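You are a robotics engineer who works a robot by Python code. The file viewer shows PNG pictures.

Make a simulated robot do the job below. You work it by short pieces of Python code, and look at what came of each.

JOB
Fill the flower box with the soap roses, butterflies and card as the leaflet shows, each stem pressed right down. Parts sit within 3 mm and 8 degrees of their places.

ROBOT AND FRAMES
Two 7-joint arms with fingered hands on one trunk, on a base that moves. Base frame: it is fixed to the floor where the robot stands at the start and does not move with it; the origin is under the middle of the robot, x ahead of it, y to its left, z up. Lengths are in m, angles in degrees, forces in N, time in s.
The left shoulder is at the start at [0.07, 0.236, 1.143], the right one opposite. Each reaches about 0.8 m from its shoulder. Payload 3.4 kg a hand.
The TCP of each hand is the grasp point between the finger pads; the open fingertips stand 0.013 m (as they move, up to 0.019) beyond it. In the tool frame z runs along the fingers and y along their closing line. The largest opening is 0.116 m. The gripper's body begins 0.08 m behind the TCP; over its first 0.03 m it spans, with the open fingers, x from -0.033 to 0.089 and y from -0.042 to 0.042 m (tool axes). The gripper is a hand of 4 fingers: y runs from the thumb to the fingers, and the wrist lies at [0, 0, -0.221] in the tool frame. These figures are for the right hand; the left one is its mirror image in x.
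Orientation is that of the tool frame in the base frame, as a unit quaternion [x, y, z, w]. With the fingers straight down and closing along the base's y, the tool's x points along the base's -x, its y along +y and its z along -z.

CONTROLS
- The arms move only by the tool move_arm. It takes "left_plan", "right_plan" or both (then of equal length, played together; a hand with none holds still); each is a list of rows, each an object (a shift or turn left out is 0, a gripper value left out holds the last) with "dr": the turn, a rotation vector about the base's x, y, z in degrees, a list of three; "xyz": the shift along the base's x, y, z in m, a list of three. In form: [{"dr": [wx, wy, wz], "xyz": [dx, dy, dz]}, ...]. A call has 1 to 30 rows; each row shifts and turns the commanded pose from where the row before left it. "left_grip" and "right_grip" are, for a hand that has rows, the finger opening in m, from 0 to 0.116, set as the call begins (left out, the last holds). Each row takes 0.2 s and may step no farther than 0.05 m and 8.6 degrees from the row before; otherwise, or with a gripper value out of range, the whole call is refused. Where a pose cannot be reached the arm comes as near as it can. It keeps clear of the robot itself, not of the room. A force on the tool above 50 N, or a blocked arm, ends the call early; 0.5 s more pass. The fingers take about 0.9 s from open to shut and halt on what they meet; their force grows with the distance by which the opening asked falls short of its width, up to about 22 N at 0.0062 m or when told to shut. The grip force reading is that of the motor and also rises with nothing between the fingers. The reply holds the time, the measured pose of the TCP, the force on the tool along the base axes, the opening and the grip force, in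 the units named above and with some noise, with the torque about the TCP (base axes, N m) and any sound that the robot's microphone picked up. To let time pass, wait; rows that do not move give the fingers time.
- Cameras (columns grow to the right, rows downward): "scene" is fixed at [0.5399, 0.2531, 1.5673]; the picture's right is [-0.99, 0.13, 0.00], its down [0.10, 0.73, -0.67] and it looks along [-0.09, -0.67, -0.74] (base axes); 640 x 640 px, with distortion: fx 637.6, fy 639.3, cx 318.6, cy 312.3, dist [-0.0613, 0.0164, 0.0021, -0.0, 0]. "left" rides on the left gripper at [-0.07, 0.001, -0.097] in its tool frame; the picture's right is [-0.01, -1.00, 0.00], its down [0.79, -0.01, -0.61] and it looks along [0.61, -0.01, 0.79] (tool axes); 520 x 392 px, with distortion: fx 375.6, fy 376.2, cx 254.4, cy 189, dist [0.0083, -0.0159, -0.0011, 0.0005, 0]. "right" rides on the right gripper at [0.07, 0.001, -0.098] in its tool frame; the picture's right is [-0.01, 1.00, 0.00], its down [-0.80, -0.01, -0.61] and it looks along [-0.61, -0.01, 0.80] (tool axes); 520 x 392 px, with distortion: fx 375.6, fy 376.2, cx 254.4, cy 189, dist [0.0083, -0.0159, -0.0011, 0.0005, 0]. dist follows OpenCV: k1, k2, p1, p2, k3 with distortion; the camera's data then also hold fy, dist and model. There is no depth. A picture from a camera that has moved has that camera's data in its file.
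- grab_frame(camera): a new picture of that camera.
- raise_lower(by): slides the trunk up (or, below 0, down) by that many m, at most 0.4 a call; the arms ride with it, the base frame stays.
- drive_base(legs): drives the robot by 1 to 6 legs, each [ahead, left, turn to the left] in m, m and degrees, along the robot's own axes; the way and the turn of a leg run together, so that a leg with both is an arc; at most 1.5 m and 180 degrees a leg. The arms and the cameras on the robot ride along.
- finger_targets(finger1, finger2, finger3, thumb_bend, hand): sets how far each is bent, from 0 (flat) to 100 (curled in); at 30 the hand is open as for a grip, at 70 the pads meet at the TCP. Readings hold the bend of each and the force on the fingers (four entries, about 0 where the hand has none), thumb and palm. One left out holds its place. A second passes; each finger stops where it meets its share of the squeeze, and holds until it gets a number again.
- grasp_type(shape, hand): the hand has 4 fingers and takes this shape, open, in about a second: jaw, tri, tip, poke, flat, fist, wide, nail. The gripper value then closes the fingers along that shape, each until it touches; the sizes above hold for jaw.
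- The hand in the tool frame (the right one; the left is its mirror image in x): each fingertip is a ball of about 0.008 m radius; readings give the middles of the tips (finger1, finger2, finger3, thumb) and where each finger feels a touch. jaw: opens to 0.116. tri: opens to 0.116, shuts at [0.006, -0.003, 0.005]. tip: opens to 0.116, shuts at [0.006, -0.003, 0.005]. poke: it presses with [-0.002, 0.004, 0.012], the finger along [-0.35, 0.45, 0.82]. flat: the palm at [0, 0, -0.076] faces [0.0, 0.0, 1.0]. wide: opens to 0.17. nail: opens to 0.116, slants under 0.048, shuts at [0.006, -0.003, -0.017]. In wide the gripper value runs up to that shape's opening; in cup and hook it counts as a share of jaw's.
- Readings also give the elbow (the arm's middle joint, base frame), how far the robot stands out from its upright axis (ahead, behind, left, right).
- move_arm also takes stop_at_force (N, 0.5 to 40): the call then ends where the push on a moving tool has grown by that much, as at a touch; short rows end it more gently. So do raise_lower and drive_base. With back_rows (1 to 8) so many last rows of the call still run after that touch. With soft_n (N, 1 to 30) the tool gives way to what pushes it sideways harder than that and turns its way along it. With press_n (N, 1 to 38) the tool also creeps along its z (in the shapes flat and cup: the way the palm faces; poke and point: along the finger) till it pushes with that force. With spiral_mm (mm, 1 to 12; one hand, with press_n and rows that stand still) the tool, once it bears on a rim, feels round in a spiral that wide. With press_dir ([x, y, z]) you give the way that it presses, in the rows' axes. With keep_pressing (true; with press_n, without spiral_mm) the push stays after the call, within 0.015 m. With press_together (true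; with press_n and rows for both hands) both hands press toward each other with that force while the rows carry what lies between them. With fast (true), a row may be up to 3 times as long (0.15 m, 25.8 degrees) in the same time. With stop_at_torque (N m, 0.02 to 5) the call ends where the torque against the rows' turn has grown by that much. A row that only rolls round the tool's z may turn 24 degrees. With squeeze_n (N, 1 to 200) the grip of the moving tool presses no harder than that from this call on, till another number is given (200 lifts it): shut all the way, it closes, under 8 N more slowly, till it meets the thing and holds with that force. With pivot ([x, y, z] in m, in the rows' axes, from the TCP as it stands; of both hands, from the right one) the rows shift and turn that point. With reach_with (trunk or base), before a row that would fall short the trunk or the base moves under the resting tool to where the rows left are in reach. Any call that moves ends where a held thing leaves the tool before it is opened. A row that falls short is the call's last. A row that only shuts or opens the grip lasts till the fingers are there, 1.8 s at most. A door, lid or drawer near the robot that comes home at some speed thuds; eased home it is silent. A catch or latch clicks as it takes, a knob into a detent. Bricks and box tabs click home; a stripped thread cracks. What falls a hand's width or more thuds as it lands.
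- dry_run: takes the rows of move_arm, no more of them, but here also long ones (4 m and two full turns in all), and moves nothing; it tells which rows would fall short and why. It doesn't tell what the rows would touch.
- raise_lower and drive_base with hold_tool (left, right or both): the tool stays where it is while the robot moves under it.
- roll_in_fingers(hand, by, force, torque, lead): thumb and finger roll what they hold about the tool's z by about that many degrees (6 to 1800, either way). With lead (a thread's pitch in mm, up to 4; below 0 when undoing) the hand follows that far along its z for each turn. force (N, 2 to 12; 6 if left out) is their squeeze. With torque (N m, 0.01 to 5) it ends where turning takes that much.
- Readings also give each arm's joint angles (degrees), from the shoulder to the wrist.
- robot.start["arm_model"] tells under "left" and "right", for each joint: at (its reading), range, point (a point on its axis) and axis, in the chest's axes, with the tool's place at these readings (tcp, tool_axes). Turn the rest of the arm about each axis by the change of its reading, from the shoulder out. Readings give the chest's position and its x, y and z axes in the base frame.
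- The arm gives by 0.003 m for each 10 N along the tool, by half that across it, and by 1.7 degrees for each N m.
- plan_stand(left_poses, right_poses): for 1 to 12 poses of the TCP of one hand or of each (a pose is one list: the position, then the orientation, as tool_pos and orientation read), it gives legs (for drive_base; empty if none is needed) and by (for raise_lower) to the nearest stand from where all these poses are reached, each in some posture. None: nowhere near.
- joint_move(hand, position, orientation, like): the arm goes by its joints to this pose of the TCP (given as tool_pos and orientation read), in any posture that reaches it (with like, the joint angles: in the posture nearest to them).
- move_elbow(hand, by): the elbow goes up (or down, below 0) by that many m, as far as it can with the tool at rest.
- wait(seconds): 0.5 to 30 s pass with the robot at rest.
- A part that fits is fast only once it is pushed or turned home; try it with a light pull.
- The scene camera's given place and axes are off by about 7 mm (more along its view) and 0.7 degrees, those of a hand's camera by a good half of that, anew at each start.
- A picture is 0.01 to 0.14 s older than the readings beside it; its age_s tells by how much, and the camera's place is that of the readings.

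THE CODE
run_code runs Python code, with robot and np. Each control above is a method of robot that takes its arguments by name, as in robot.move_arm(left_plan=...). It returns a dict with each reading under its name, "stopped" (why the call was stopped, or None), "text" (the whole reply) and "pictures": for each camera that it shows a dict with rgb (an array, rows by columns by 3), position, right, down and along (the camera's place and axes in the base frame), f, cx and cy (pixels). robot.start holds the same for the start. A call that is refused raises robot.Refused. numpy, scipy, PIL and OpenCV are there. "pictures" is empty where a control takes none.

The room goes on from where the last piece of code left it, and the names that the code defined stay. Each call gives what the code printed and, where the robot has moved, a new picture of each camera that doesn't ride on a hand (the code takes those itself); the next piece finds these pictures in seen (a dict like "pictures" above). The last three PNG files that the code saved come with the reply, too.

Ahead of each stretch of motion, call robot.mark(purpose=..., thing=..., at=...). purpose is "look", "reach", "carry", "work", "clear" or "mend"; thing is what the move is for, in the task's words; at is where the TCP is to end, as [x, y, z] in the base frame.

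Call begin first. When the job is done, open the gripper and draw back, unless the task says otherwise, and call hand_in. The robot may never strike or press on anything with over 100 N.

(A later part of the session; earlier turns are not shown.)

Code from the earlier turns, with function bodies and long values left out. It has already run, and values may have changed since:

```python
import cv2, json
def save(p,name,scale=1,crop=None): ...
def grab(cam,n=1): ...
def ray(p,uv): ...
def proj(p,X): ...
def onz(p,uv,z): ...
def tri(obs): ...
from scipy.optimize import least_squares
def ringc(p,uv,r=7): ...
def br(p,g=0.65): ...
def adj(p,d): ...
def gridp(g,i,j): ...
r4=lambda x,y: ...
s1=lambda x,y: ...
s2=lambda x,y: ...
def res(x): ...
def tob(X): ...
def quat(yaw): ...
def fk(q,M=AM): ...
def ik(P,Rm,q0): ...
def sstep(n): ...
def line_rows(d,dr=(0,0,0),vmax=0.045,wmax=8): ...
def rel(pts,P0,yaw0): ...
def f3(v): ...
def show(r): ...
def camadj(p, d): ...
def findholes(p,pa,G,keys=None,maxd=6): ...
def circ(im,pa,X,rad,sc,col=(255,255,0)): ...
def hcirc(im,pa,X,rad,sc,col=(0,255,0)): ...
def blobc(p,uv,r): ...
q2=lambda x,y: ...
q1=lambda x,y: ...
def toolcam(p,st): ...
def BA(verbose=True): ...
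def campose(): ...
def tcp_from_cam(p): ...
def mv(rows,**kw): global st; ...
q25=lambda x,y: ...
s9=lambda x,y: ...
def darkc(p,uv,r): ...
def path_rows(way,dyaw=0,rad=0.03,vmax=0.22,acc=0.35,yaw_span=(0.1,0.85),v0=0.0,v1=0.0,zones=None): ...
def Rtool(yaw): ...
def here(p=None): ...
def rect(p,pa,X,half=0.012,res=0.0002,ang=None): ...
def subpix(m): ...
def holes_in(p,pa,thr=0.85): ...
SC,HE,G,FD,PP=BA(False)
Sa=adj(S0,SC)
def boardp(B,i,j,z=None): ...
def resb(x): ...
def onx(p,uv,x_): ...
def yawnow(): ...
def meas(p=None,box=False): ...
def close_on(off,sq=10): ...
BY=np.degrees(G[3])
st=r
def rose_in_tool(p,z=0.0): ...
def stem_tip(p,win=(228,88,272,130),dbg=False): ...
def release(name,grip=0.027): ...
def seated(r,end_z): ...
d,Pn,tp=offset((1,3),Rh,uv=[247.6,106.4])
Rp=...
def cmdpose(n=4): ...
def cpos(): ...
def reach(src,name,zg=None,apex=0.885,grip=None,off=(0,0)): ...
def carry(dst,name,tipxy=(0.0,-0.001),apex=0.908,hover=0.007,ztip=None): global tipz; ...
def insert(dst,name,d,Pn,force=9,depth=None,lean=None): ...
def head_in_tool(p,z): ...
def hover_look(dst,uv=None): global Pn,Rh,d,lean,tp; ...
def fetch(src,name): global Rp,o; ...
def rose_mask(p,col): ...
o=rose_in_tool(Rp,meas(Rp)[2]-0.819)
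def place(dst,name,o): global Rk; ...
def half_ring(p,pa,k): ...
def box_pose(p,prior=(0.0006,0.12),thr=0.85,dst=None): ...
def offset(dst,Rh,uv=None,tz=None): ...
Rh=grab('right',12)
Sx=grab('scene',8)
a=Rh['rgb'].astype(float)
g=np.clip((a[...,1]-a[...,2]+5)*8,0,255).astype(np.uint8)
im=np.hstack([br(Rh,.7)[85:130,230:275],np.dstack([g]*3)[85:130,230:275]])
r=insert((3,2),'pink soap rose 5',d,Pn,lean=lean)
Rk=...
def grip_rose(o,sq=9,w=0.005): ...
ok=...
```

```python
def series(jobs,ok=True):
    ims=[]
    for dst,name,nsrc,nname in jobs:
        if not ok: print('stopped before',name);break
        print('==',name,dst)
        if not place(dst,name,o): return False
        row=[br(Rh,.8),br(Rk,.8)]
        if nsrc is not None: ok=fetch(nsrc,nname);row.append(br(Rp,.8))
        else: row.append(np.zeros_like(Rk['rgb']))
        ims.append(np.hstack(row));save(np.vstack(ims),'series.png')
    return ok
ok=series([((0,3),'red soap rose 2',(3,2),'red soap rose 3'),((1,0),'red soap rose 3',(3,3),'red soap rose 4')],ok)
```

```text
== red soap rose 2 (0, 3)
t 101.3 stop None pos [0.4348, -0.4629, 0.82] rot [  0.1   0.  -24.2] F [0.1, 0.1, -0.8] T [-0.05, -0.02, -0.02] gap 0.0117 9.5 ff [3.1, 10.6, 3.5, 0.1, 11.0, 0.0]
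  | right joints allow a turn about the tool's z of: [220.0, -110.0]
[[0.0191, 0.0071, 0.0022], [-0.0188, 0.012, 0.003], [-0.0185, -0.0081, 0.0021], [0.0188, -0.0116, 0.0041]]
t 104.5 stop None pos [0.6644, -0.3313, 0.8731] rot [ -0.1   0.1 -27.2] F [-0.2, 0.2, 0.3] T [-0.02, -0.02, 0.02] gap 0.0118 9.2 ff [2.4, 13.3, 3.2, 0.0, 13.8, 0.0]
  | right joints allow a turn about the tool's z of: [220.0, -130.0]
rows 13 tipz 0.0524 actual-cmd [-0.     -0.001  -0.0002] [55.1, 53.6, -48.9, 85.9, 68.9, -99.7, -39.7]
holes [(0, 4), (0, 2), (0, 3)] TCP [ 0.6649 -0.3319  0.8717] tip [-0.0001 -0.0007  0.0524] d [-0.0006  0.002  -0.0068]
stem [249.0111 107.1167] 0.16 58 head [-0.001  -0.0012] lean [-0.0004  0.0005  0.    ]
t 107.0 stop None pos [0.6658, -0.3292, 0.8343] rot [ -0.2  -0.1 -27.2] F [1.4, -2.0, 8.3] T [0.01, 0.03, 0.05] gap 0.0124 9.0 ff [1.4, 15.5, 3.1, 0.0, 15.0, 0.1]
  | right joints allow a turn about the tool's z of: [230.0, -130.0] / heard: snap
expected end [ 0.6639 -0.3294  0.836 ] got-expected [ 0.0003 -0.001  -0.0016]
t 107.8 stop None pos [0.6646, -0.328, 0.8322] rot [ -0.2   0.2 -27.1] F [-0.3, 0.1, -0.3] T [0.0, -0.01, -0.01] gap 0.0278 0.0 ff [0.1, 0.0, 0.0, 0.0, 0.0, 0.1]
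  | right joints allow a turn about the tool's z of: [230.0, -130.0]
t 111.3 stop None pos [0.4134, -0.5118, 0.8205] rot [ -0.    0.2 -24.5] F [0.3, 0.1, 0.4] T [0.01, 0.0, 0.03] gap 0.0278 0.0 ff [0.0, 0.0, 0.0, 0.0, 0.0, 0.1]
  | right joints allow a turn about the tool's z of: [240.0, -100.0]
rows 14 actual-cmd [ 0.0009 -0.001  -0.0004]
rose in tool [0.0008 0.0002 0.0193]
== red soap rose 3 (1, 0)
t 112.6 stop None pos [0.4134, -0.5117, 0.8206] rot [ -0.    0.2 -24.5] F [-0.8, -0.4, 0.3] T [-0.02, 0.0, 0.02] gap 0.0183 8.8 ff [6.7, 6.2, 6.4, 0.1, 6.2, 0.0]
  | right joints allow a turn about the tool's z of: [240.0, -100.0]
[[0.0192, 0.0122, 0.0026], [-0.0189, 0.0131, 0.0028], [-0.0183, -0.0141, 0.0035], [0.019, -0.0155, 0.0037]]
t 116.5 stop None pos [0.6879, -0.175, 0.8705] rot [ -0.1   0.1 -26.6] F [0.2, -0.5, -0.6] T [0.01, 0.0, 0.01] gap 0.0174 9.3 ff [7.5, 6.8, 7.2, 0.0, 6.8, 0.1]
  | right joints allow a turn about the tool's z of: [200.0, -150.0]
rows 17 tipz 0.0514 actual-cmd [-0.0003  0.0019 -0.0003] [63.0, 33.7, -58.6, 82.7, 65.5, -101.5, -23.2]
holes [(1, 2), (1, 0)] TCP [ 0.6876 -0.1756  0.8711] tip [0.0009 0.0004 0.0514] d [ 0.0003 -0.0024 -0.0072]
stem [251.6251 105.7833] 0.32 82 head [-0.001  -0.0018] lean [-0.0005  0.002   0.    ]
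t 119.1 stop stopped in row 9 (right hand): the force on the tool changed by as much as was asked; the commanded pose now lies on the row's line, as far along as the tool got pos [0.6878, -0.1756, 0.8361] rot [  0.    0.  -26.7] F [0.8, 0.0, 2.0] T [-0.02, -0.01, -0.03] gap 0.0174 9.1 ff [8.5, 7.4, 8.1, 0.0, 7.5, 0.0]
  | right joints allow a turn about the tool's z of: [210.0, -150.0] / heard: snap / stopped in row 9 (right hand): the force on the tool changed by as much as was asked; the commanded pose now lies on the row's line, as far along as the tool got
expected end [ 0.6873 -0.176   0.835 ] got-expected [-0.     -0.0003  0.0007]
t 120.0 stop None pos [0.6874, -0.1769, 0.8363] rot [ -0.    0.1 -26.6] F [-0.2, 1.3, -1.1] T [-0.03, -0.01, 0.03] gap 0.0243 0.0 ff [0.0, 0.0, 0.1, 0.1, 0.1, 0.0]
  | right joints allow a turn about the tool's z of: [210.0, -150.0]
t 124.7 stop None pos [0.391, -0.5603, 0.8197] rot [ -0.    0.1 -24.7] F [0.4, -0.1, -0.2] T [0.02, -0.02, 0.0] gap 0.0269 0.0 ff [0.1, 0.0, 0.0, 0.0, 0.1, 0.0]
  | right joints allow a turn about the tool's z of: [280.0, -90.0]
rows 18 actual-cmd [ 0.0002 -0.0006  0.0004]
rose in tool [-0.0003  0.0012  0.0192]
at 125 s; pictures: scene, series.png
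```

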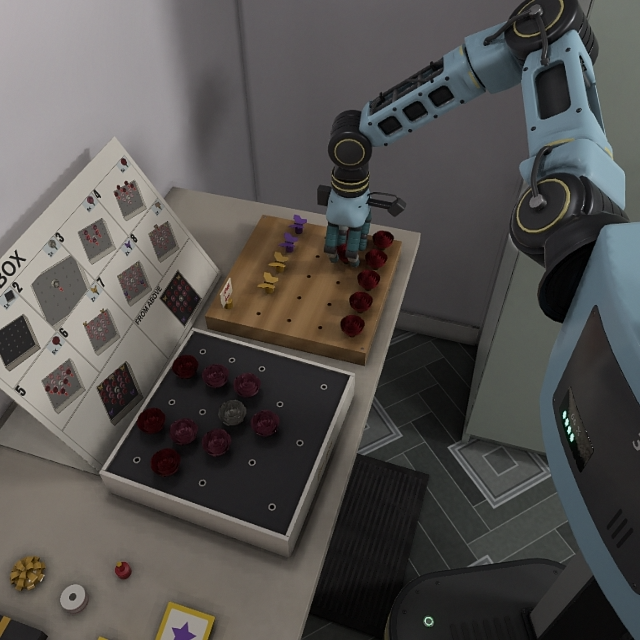

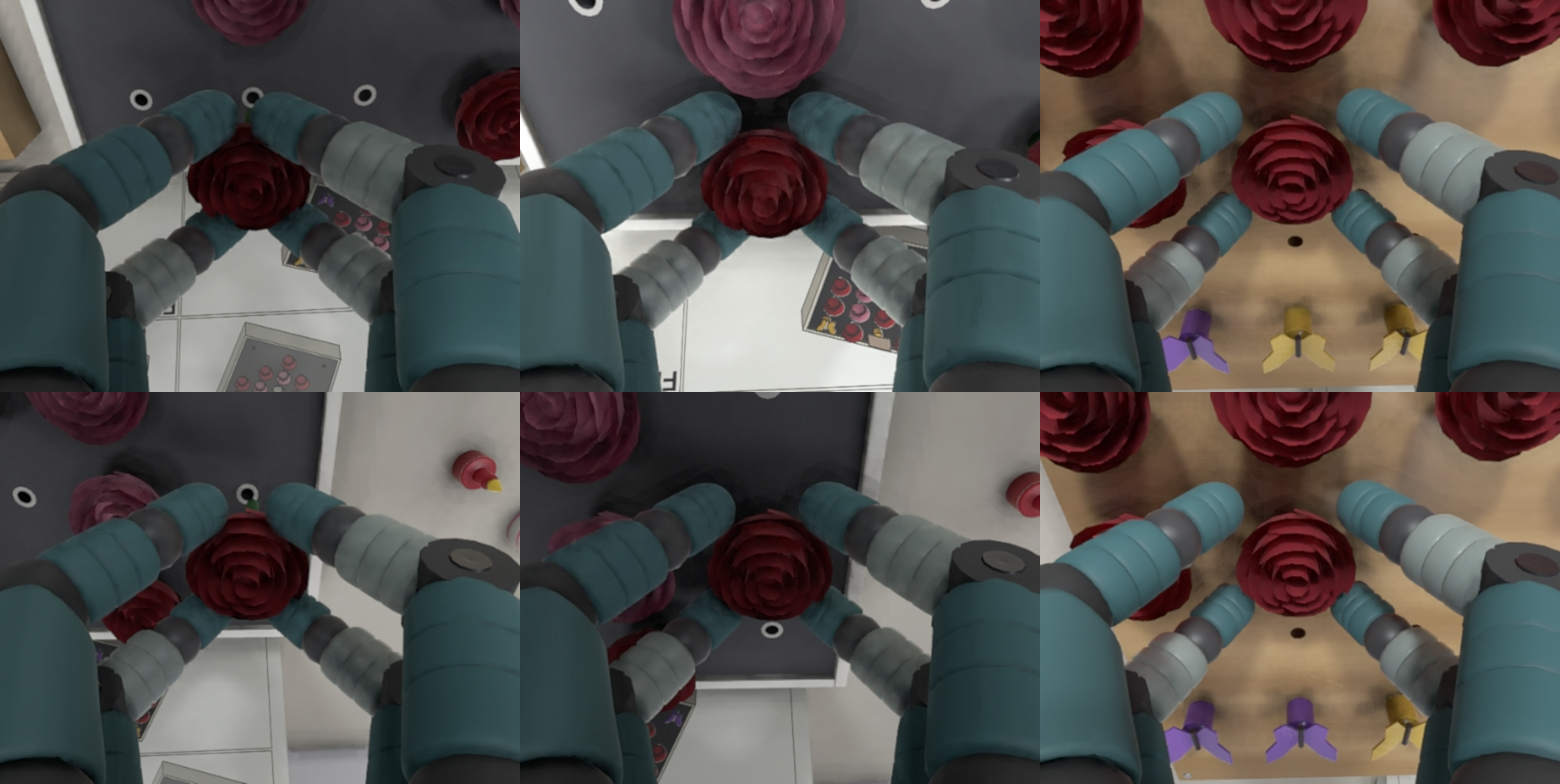

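```python
def release(name,grip=0.027):
    a=meas();up=0.001+max(0,st['right_ft_force'][2]-3)*0.0003;robot.mark(purpose='clear',thing=name,at=f3(a+[0,0,up]))
    return mv([{'xyz':[0,0,float(up)]}],right_grip=grip)
print(st['right_joint angles'],st['right_elbow'])
ok=series([((1,2),'red soap rose 4',(3,4),'red soap rose 5'),((1,4),'red soap rose 5',(4,0),'red soap rose 6')],ok)
print(st['right_joint angles'],st['right_elbow'])
```

```text
[40.4, 117.0, -78.2, 105.4, 104.0, -52.8, -79.4] [0.1587, -0.4714, 1.2197]
== red soap rose 4 (1, 2)
t 125.9 stop None pos [0.3907, -0.5586, 0.8213] rot [ -0.    0.1 -24.7] F [0.4, 0.4, -0.3] T [0.0, 0.01, 0.01] gap 0.0132 6.2 ff [5.9, 4.7, 5.8, 0.0, 5.2, 0.0]
  | right joints allow a turn about the tool's z of: [280.0, -90.0]
[[0.0183, 0.0139, 0.0034], [-0.0182, 0.0126, 0.0042], [-0.019, -0.0134, 0.0051], [0.0192, -0.0138, 0.0041]]
t 130.1 stop None pos [0.6445, -0.264, 0.8719] rot [  0.1   0.1 -26.7] F [-0.3, -0.4, 0.0] T [0.03, 0.0, -0.02] gap 0.0126 8.9 ff [10.0, 8.9, 9.8, 0.0, 7.9, 0.0]
  | right joints allow a turn about the tool's z of: [200.0, -140.0]
rows 16 tipz 0.0525 actual-cmd [ 0.0002  0.0004 -0.0009] [52.1, 50.0, -47.9, 96.4, 67.5, -102.7, -28.4]
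holes [(1, 4), (1, 2)] TCP [ 0.6433 -0.2644  0.8713] tip [-0.0008  0.0001  0.0525] d [-0.0016 -0.0001 -0.0063]
stem [250.9272 108.45  ] 0.26 70 head [-0.001  -0.0004] lean [0.     0.0003 0.    ]
t 132.8 stop stopped in row 9 (right hand): the force on the tool changed by as much as was asked; the commanded pose now lies on the row's line, as far along as the tool got pos [0.6429, -0.2641, 0.8354] rot [  0.1   0.  -26.7] F [2.1, 1.9, 3.0] T [-0.01, -0.04, -0.02] gap 0.0125 9.0 ff [10.0, 10.7, 11.4, 0.0, 8.0, 0.0]
  | right joints allow a turn about the tool's z of: [210.0, -140.0] / heard: snap / stopped in row 9 (right hand): the force on the tool changed by as much as was asked; the commanded pose now lies on the row's line, as far along as the tool got
expected end [ 0.6417 -0.2642  0.8361] got-expected [ 0.0001 -0.0001  0.0002]
t 133.6 stop None pos [0.6403, -0.2639, 0.8368] rot [  0.1   0.1 -26.7] F [0.1, -0.2, 0.2] T [0.01, -0.04, 0.0] gap 0.0272 0.0 ff [0.0, 0.0, 0.0, 0.2, 0.0, 0.0]
  | right joints allow a turn about the tool's z of: [210.0, -140.0]
t 138.2 stop None pos [0.3681, -0.607, 0.8192] rot [ -0.1  -0.  -24.5] F [0.9, 0.8, -0.3] T [0.0, 0.02, 0.03] gap 0.0258 0.0 ff [0.0, 0.1, 0.0, 0.0, 0.0, 0.0]
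  | right joints allow a turn about the tool's z of: [290.0, -80.0]
rows 17 actual-cmd [-0.0013  0.0007 -0.0006]
rose in tool [-0.002  -0.      0.0194]
== red soap rose 5 (1, 4)
t 139.4 stop None pos [0.3712, -0.6078, 0.8196] rot [ -0.    0.1 -24.5] F [0.6, 0.2, 0.3] T [-0.03, 0.0, 0.02] gap 0.0125 8.8 ff [6.6, 8.8, 7.0, 0.1, 6.4, 0.0]
  | right joints allow a turn about the tool's z of: [290.0, -80.0]
[[0.0189, 0.0119, 0.0045], [-0.0185, 0.0142, 0.0042], [-0.0197, -0.0136, 0.0035], [0.0193, -0.0123, 0.0047]]
t 142.9 stop None pos [0.5987, -0.3507, 0.8707] rot [ -0.    0.1 -27.2] F [0.2, 0.2, 0.5] T [-0.01, 0.0, 0.0] gap 0.0121 9.1 ff [8.1, 11.0, 8.2, 0.0, 9.3, 0.1]
  | right joints allow a turn about the tool's z of: [210.0, -130.0]
rows 15 tipz 0.051 actual-cmd [-0.0004  0.0008  0.0006] [37.1, 65.1, -34.2, 103.1, 71.7, -99.5, -36.7]
holes [(1, 4)] TCP [ 0.5984 -0.3515  0.8717] tip [0.0003 0.0002 0.051 ] d [-0.0004 -0.0009 -0.0082]
stem [251.3064 107.6167] 0.33 129 head [-0.001 -0.   ] lean [-0.0007  0.0006  0.    ]
t 145.5 stop stopped in row 9 (right hand): the force on the tool changed by as much as was asked; the commanded pose now lies on the row's line, as far along as the tool got pos [0.5991, -0.3515, 0.8348] rot [  0.    0.  -27.1] F [0.6, -2.1, 2.7] T [0.0, 0.0, 0.02] gap 0.0128 8.5 ff [8.4, 12.4, 9.2, 0.1, 9.8, 0.1]
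  | right joints allow a turn about the tool's z of: [220.0, -130.0] / heard: snap / stopped in row 9 (right hand): the force on the tool changed by as much as was asked; the commanded pose now lies on the row's line, as far along as the tool got
expected end [ 0.5973 -0.3518  0.8346] got-expected [0.0003 0.0001 0.0002]
t 146.4 stop None pos [0.5984, -0.3515, 0.8355] rot [  0.    0.  -27.1] F [0.5, -0.3, -0.1] T [0.03, 0.02, -0.02] gap 0.0273 0.2 ff [0.1, 0.0, 0.0, 0.1, 0.0, 0.1]
  | right joints allow a turn about the tool's z of: [220.0, -130.0]
t 149.3 stop None pos [0.4062, -0.3921, 0.8214] rot [ -0.1  -0.1 -24.3] F [0.4, -0.1, -0.5] T [-0.03, -0.01, -0.01] gap 0.0276 0.0 ff [0.1, 0.1, 0.0, 0.0, 0.0, 0.0]
  | right joints allow a turn about the tool's z of: [210.0, -130.0]
rows 12 actual-cmd [-0.0006 -0.0005  0.0011]
rose in tool [-0.0004  0.0005  0.019 ]
[21.6, 118.1, -58.2, 135.0, 86.4, -48.3, -38.6] [0.1927, -0.4721, 1.2489]
at 149 s; pictures: scene, series.png
```

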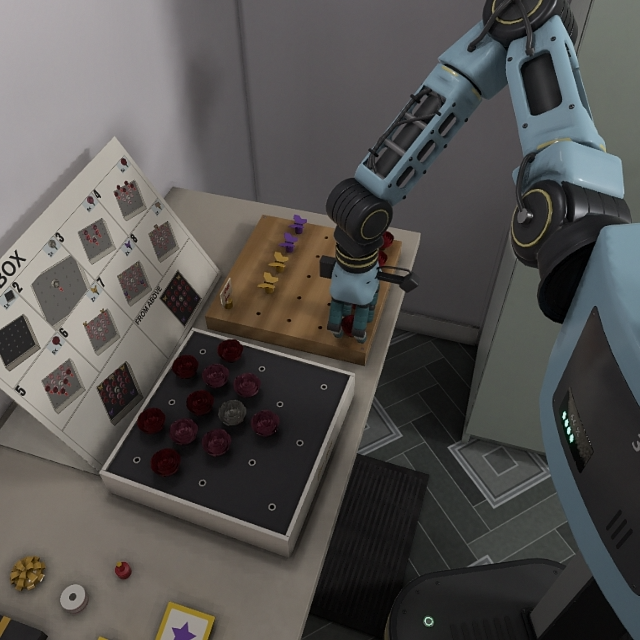

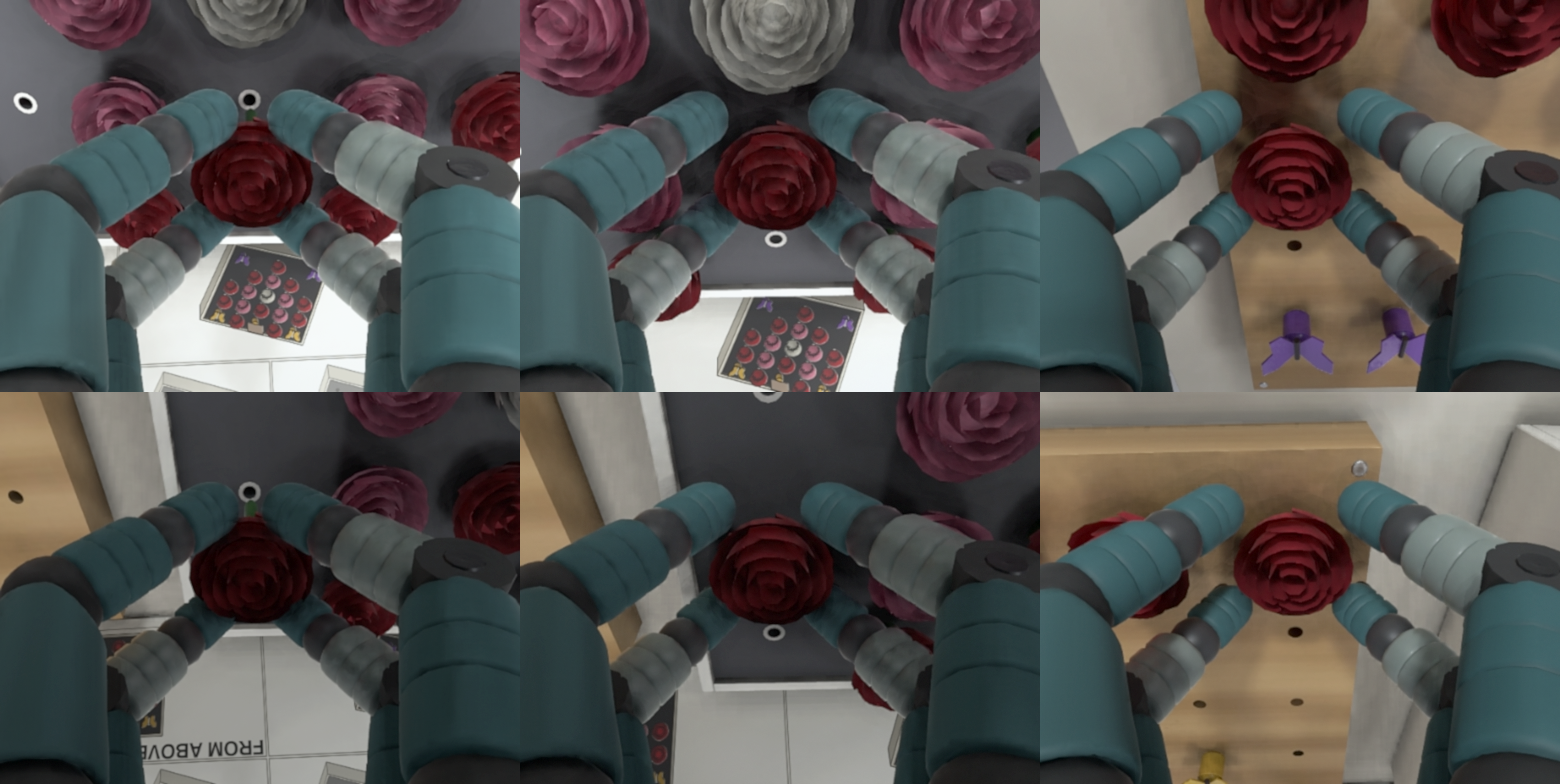

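```python
def can_carry(dst,apex=0.908,zend=0.83):
    a=cpos();c=gridp(G,*dst);c[2]=0.871
    rows=path_rows([a,[a[0],a[1],apex],[c[0],c[1],apex],c],dyaw=BY-yawnow(),rad=[(0.035,0.05),(0.05,0.028)],zones=[(0,0.022,0.07)],yaw_span=(0.3,0.85))+[{'xyz':[0,0,zend-0.871]}]
    t=robot.dry_run(right_plan=rows)['text'].split('\n')[0];print(dst,t);return 'every row' in t
for k in [(2,0),(0,0),(4,0),(3,1)]: can_carry(k)
_place=place
def place(dst,name,o):
    return can_carry(dst) and _place(dst,name,o)
ok=series([((2,0),'red soap rose 6',(4,1),'red soap rose 7')],ok)
print(st['right_joint angles'],st['right_elbow'])
```

```text
(2, 0) every row is in reach
(0, 0) every row is in reach
(4, 0) every row is in reach
(3, 1) every row is in reach
== red soap rose 6 (2, 0)
(2, 0) every row is in reach
t 150.3 stop None pos [0.4075, -0.3931, 0.8205] rot [ -0.2  -0.  -24.4] F [0.4, 0.3, 0.2] T [0.03, -0.02, 0.05] gap 0.0161 9.4 ff [5.9, 6.4, 6.5, 0.0, 6.4, 0.1]
  | right joints allow a turn about the tool's z of: [210.0, -130.0]
[[0.0185, 0.0126, 0.0029], [-0.0185, 0.0154, 0.0039], [-0.0185, -0.0139, 0.004], [0.0191, -0.0133, 0.0025]]
t 154.7 stop None pos [0.6449, -0.1542, 0.8726] rot [  0.1  -0.1 -27. ] F [-0.1, -1.1, 0.7] T [0.0, -0.01, 0.04] gap 0.0155 9.7 ff [8.1, 7.9, 9.0, 0.1, 7.4, 0.0]
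  | right joints allow a turn about the tool's z of: [190.0, -160.0]
rows 15 tipz 0.0523 actual-cmd [-0.0002  0.0003  0.0003] [63.4, 39.0, -63.8, 95.8, 70.1, -99.9, -12.8]
holes [(2, 0)] TCP [ 0.6437 -0.1549  0.8724] tip [-0.0002  0.0016  0.0523] d [-0.0013 -0.0015 -0.0076]
stem [254.5921 107.1167] 0.23 82 head [-0.001  -0.0007] lean [0.0002 0.0017 0.    ]
t 157.3 stop stopped in row 9 (right hand): the force on the tool changed by as much as was asked; the commanded pose now lies on the row's line, as far along as the tool got pos [0.6441, -0.1538, 0.8366] rot [ -0.1  -0.1 -27.1] F [0.1, -0.7, 2.7] T [-0.05, 0.0, -0.02] gap 0.0156 9.3 ff [9.3, 8.4, 11.6, 0.1, 7.6, 0.0]
  | right joints allow a turn about the tool's z of: [200.0, -160.0] / heard: snap / stopped in row 9 (right hand): the force on the tool changed by as much as was asked; the commanded pose now lies on the row's line, as far along as the tool got
expected end [ 0.6425 -0.1547  0.8359] got-expected [ 0.0004  0.     -0.0006]
t 158.1 stop None pos [0.6446, -0.1545, 0.8367] rot [  0.    0.  -26.8] F [0.5, -0.6, 1.3] T [0.03, 0.0, 0.0] gap 0.0283 0.0 ff [0.1, 0.0, 0.0, 0.1, 0.0, 0.0]
  | right joints allow a turn about the tool's z of: [200.0, -160.0]
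t 162.6 stop None pos [0.3856, -0.442, 0.8216] rot [ -0.1   0.1 -24.2] F [-0.1, -0.4, 0.2] T [-0.01, -0.01, 0.01] gap 0.0272 0.0 ff [0.0, 0.0, 0.0, 0.1, 0.0, 0.1]
  | right joints allow a turn about the tool's z of: [220.0, -120.0]
rows 16 actual-cmd [-0.0004 -0.0006  0.0006]
rose in tool [-0.0002  0.0003  0.019 ]
[44.1, 120.1, -79.3, 130.3, 87.4, -53.3, -52.7] [0.1435, -0.4654, 1.2245]
at 163 s; pictures: scene, series.png
```

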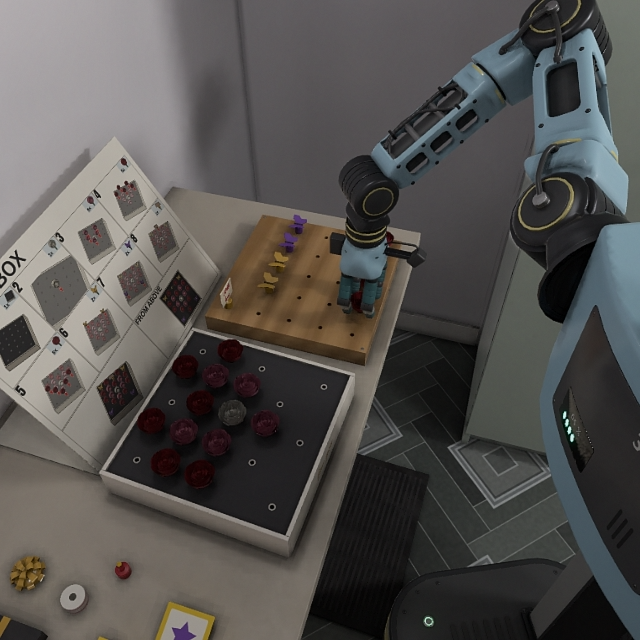

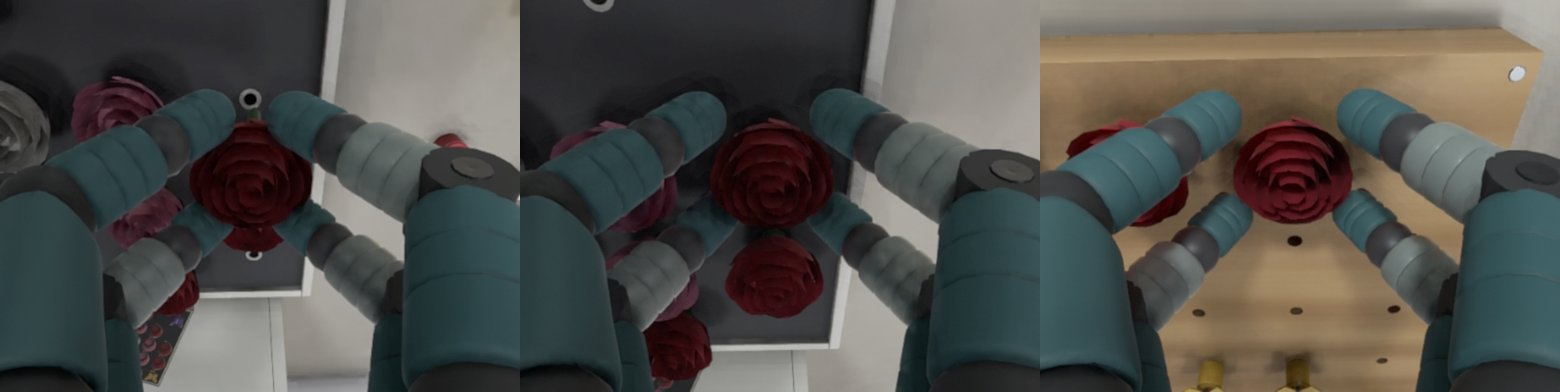

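```python
ok=series([((2,4),'red soap rose 7',(4,2),'red soap rose 8'),((3,1),'red soap rose 8',(4,3),'red soap rose 9')],ok)
print(st['right_joint angles'],st['right_elbow'])
```

```text
== red soap rose 7 (2, 4)
(2, 4) every row is in reach
t 164.0 stop None pos [0.3855, -0.4418, 0.8216] rot [ -0.1   0.1 -24.2] F [-0.3, 0.4, -0.4] T [0.05, 0.01, 0.02] gap 0.0172 9.4 ff [5.3, 5.1, 5.2, 0.0, 4.4, 0.1]
  | right joints allow a turn about the tool's z of: [220.0, -120.0]
[[0.0191, 0.0138, 0.0028], [-0.0188, 0.0148, 0.0029], [-0.0195, -0.0148, 0.0042], [0.019, -0.0139, 0.0033]]
t 167.0 stop stopped in row 12 (right hand): the held thing left the tool; the commanded pose is now the measured one pos [0.5542, -0.33, 0.8814] rot [ -0.3   0.4 -27.2] F [-0.5, 0.3, -0.2] T [0.02, 0.03, -0.04] gap 0.0089 8.9 ff [0.0, 0.0, 0.0, 0.1, 0.0, 0.0]
  | right joints allow a turn about the tool's z of: [200.0, -140.0] / stopped in row 12 (right hand): the held thing left the tool; the commanded pose is now the measured one
rows 12 tipz 0.0523 actual-cmd [-0.0012 -0.0007  0.0091] [44.9, 77.3, -47.7, 115.7, 81.2, -92.4, -28.2]
check hover
[44.9, 77.3, -47.7, 115.7, 81.2, -92.4, -28.2] [0.289, -0.4796, 1.0962]
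at 167 s; pictures: scene, r.png, r2.png
```

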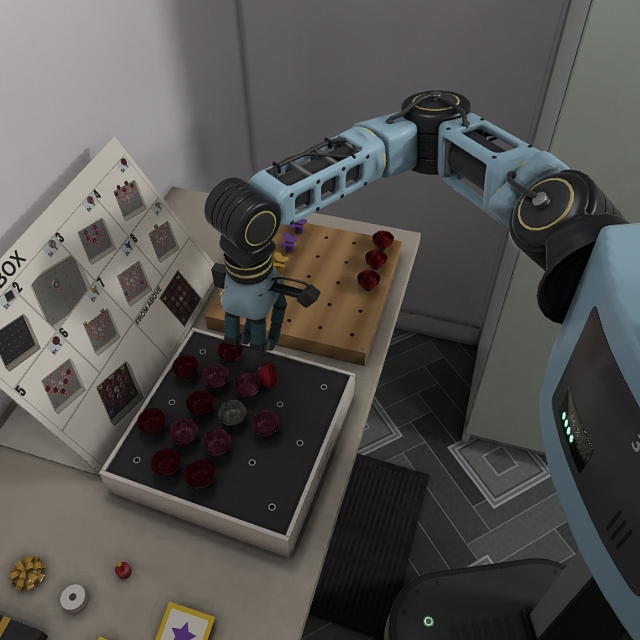

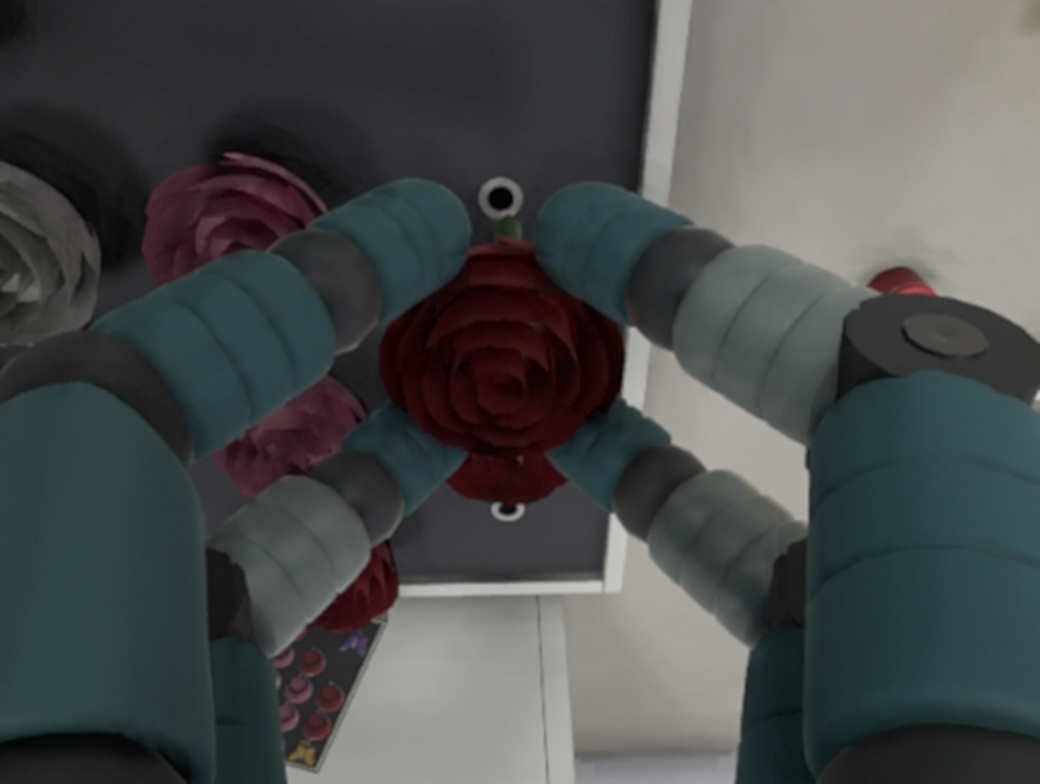

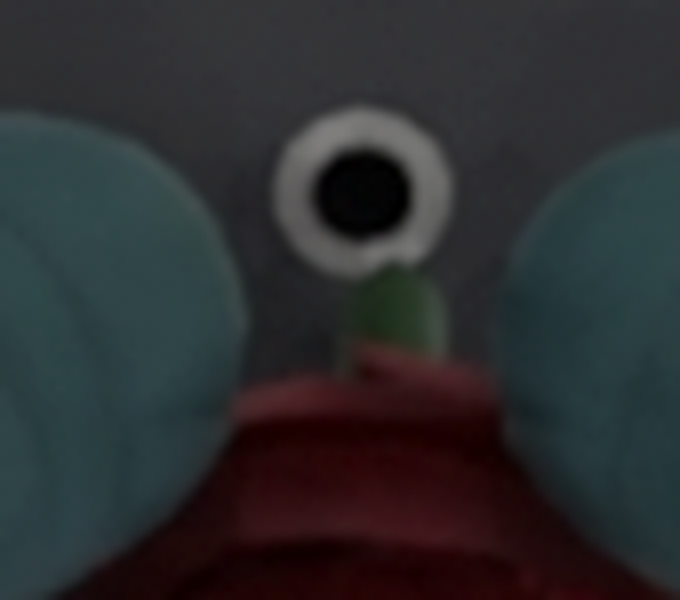

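```python
Rd=grab('right',8);Sd=grab('scene',8)
save(br(Rd,.7),'r.png',2.5);save(br(Sd,.55),'s.png',10,(210,320,330,420));print(meas(Rd,True),st['right_fingertips'])
```

```text
[ 0.5537 -0.3307  0.8812] [[0.0184, 0.0052, 0.0022], [-0.0188, 0.005, 0.001], [-0.0189, -0.0067, 0.0024], [0.0188, -0.0081, 0.0026]]
at 167 s; pictures: r.png, s.png
```

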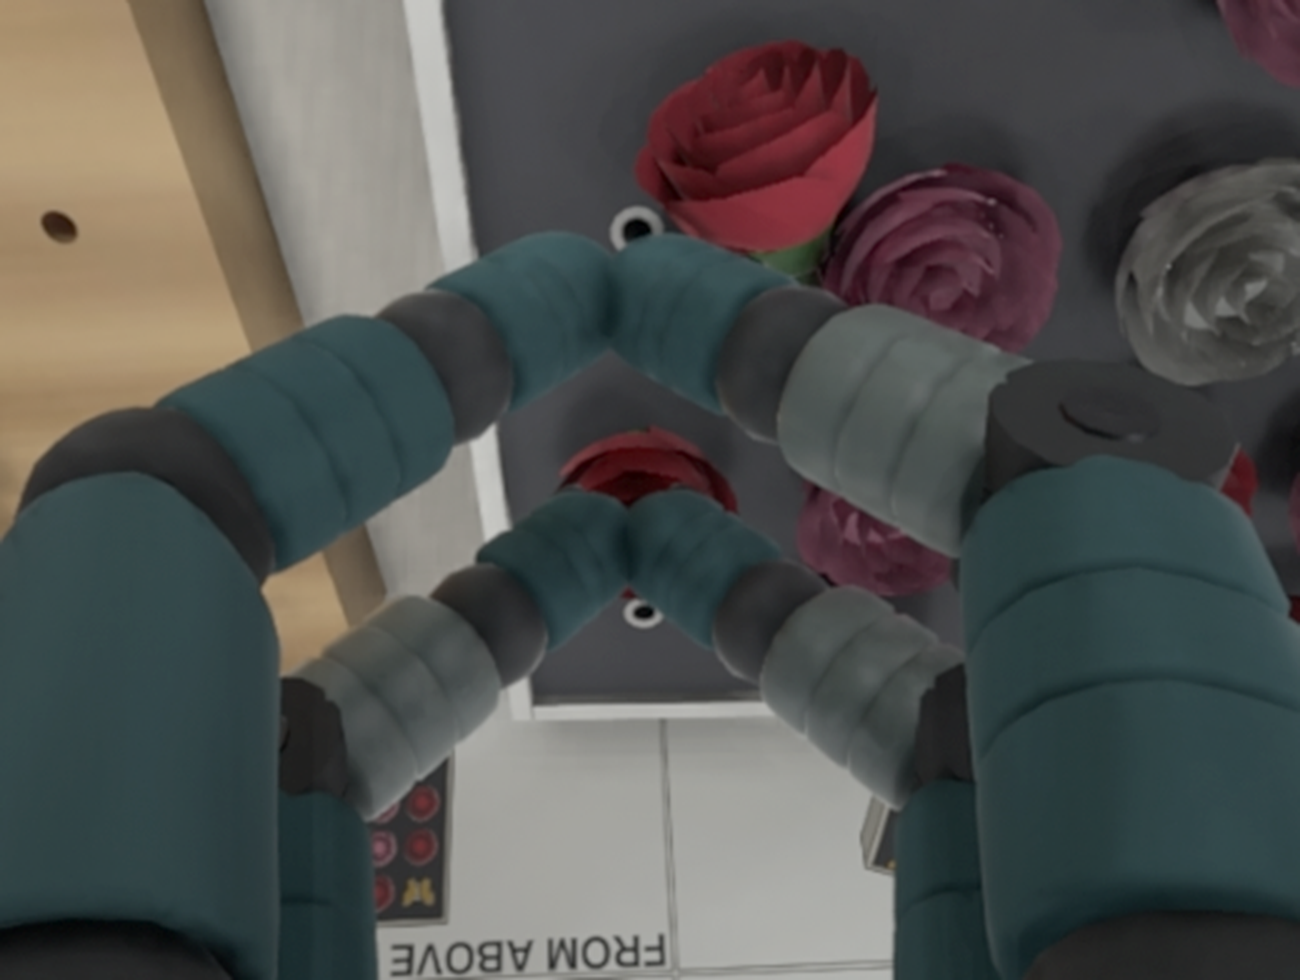

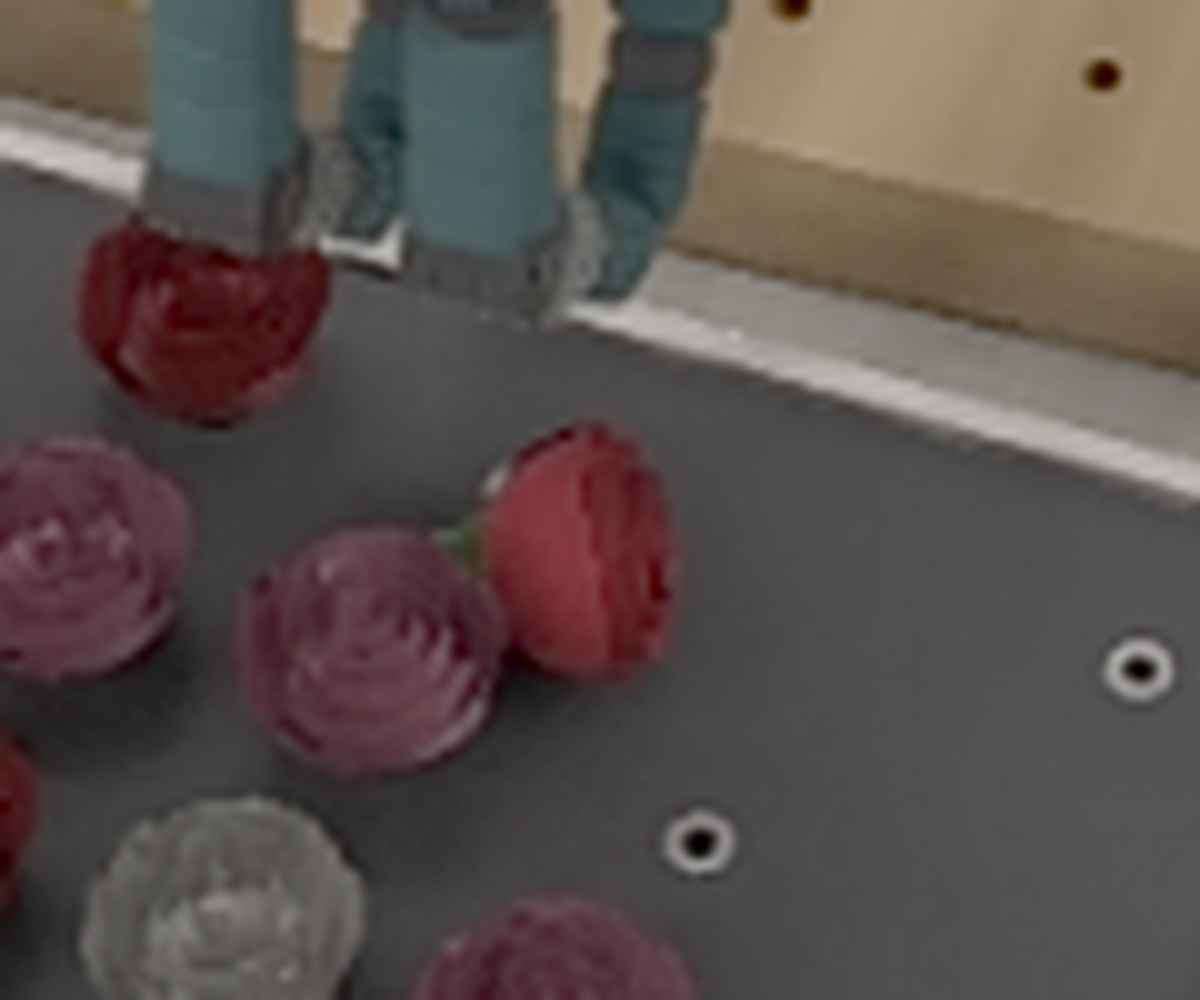

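```python
pa=camadj(box_pose(Rd)[0],HE);Sq=adj(Sd,SC)
prof=np.array([(0.034,0.006),(0.037,0.011),(0.042,0.0155),(0.047,0.018),(0.051,0.0192),(0.054,0.016),(0.057,0.010),(0.059,0.004)])
def axis_of(az,el): return np.array([np.cos(az)*np.cos(el),np.sin(az)*np.cos(el),np.sin(el)])
def rose_pts(c,ax,prof=prof):
    u=np.cross(ax,[0.3,0.1,1.]);u/=np.linalg.norm(u);v=np.cross(ax,u);th=np.linspace(0,2*np.pi,48,endpoint=False)
    return np.concatenate([c+(s-0.047)*ax+r_*(np.outer(np.cos(th),u)+np.outer(np.sin(th),v)) for s,r_ in prof])
s10=lambda x,y:np.array([210+x/10-.5,320+y/10-.5])
eh=np.array([q25(*p) for p in [(637,170),(650,120),(705,70),(745,48),(795,40),(850,52),(876,95),(870,160),(845,210),(815,237),(770,251),(715,243),(660,207)]])
es=np.array([s10(*p) for p in [(590,422),(630,440),(665,495),(680,570),(673,650),(610,682),(550,670),(510,635),(485,570),(490,510),(530,450)]])
def sdist(P,uv):
    h=cv2.convexHull(P.astype(np.float32));return np.array([cv2.pointPolygonTest(h,(float(a),float(b)),True) for a,b in uv])
def resr(x):
    ax=axis_of(x[3],x[4]);W=rose_pts(x[:3],ax);cal=x[:3]+(0.031-0.047)*ax
    return np.r_[sdist(proj(pa,W),eh)/2,sdist(proj(Sq,W),es)/.6,(proj(pa,cal)-q25(795,262))/5,(proj(Sq,cal)-s10(468,548))/1.0,((x[:3]-0.047*ax)[2]-G[2]-0.001)/.002]
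s=least_squares(resr,[0.555,-0.305,0.828,np.radians(150),0.35],x_scale=[.001,.001,.001,.03,.03],diff_step=1e-4);c=s.x[:3];ax=axis_of(*s.x[3:])
print(s.cost,c,tob(c),'az rel box',np.degrees(s.x[3])-BY,'el',np.degrees(s.x[4]),'tip',tob(c-0.047*ax))
def draw_rose(p,pa,c,ax,sc,crop,g=.6):
    im=cv2.resize(br(p,g),None,fx=sc,fy=sc,interpolation=cv2.INTER_CUBIC);W=rose_pts(c,ax).reshape(len(prof),-1,3)
    for w in W[[0,2,4,7]]: cv2.polylines(im,[np.int32((proj(pa,w)+.5)*sc)],True,(255,255,0),1)
    cv2.polylines(im,[np.int32((proj(pa,[c-0.047*ax,c+0.012*ax])+.5)*sc)],False,(0,255,255),1)
    return im[crop[1]*sc:crop[3]*sc,crop[0]*sc:crop[2]*sc]
save(draw_rose(Rd,pa,c,ax,5,(230,0,440,200)),'r.png');save(draw_rose(Sd,Sq,c,ax,12,(225,345,300,410)),'s.png')
cR,axR=c.copy(),ax.copy()
```

```text
18.109130901295593 [ 0.5453 -0.3028  0.8311] [-0.0203 -0.078   0.8311] az rel box 196.18628552899764 el 20.344882965242537 tip [ 0.022  -0.0657  0.8148]
at 167 s; pictures: r.png, s.png
```

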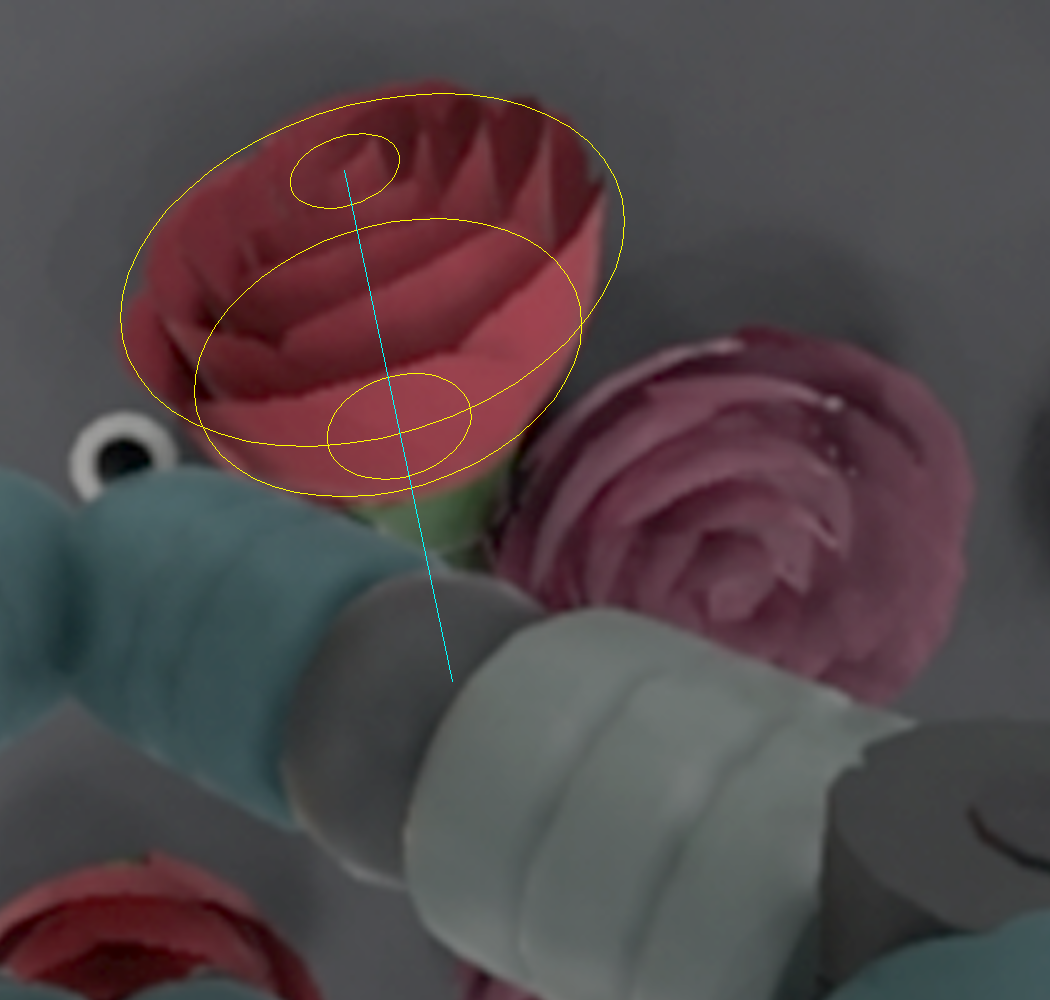

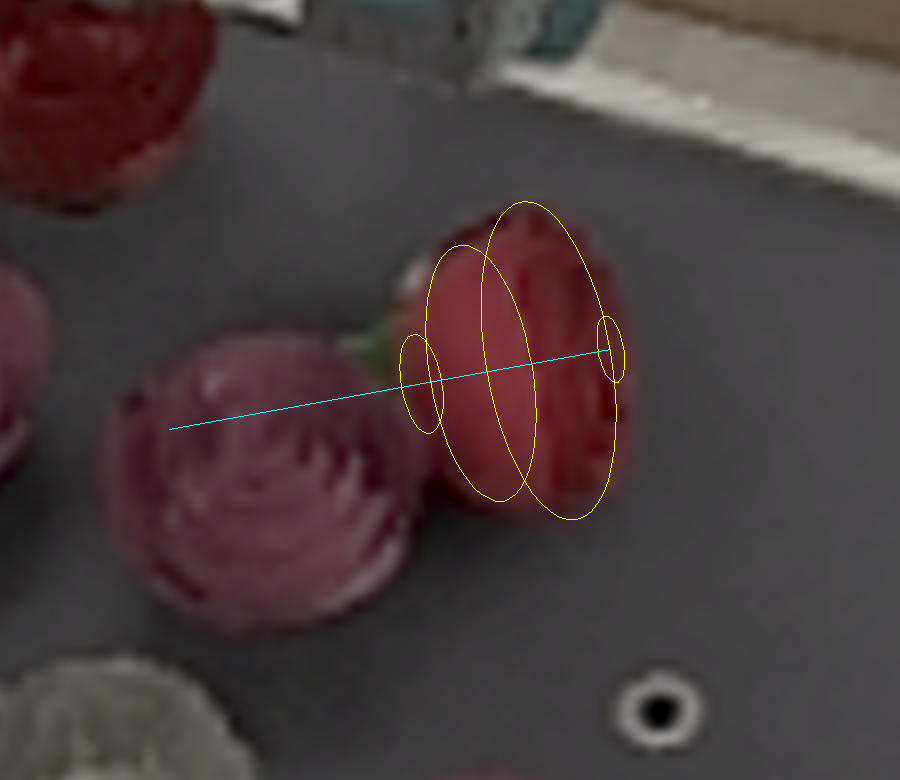

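```python
h5=lambda x,y:np.array([230+x/5-.5,y/5-.5]);s12=lambda x,y:np.array([225+x/12-.5,345+y/12-.5])
rimh=np.array([h5(*p) for p in [(122,335),(205,405),(300,390),(400,365),(470,345),(540,280),(603,195)]])
rims=np.array([s12(*p) for p in [(520,225),(525,300),(540,380),(548,450),(558,505)]])
def mkprof(x):
    dep,rr,top=x;t=np.radians([70,50,32,15,0])
    return np.array([(0.051-dep*np.sin(a),rr*np.cos(a)) for a in t]+[(0.051+top*.5,0.0155),(0.051+top*.85,0.009),(0.051+top,0.004)])
def cdist(P,uv):
    P=P.astype(np.float32).reshape(-1,1,2);return np.array([cv2.pointPolygonTest(P,(float(a),float(b)),True) for a,b in uv])
def resr(x):
    ax=axis_of(x[3],x[4]);pf=mkprof(x[5:]);W=rose_pts(x[:3],ax,pf);rim=W.reshape(len(pf),-1,3)[4];cal=x[:3]+(0.031-0.047)*ax
    return np.r_[sdist(proj(pa,W),eh)/2,sdist(proj(Sq,W),es)/.5,cdist(proj(pa,rim),rimh)/3,cdist(proj(Sq,rim),rims)/.7,(proj(pa,cal)-h5(435,510))/[3,8],
      (proj(pa,x[:3]+(0.004+x[7])*ax)-h5(350,150))/6,((x[:3]-0.047*ax)[2]-G[2]-0.001)/.003,(x[5]-.02)/.004,(x[6]-.019)/.001,(x[7]-.008)/.002]
s=least_squares(resr,np.r_[c,s.x[3:5],.02,.019,.008],x_scale=[.001,.001,.001,.03,.03,.001,.001,.001],diff_step=1e-3,loss='soft_l1');c=s.x[:3];ax=axis_of(*s.x[3:5]);prof=mkprof(s.x[5:])
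print(s.cost,s.x[5:],c,tob(c),'az rel box',np.degrees(s.x[3])-BY,'el',np.degrees(s.x[4]),'tip',tob(c-0.047*ax))
rose_pts.__defaults__=(prof,)
save(draw_rose(Rd,pa,c,ax,5,(230,0,440,200)),'r.png');save(draw_rose(Sd,Sq,c,ax,12,(225,345,300,410)),'s.png')
cR,axR=c.copy(),ax.copy()
```

```text
7.03524358505279 [0.0197 0.0189 0.0083] [ 0.5444 -0.3026  0.831 ] [-0.0212 -0.0782  0.831 ] az rel box 202.46547476075347 el 10.29441507310875 tip [ 0.0215 -0.0605  0.8226]
at 167 s; pictures: r.png, s.png
```

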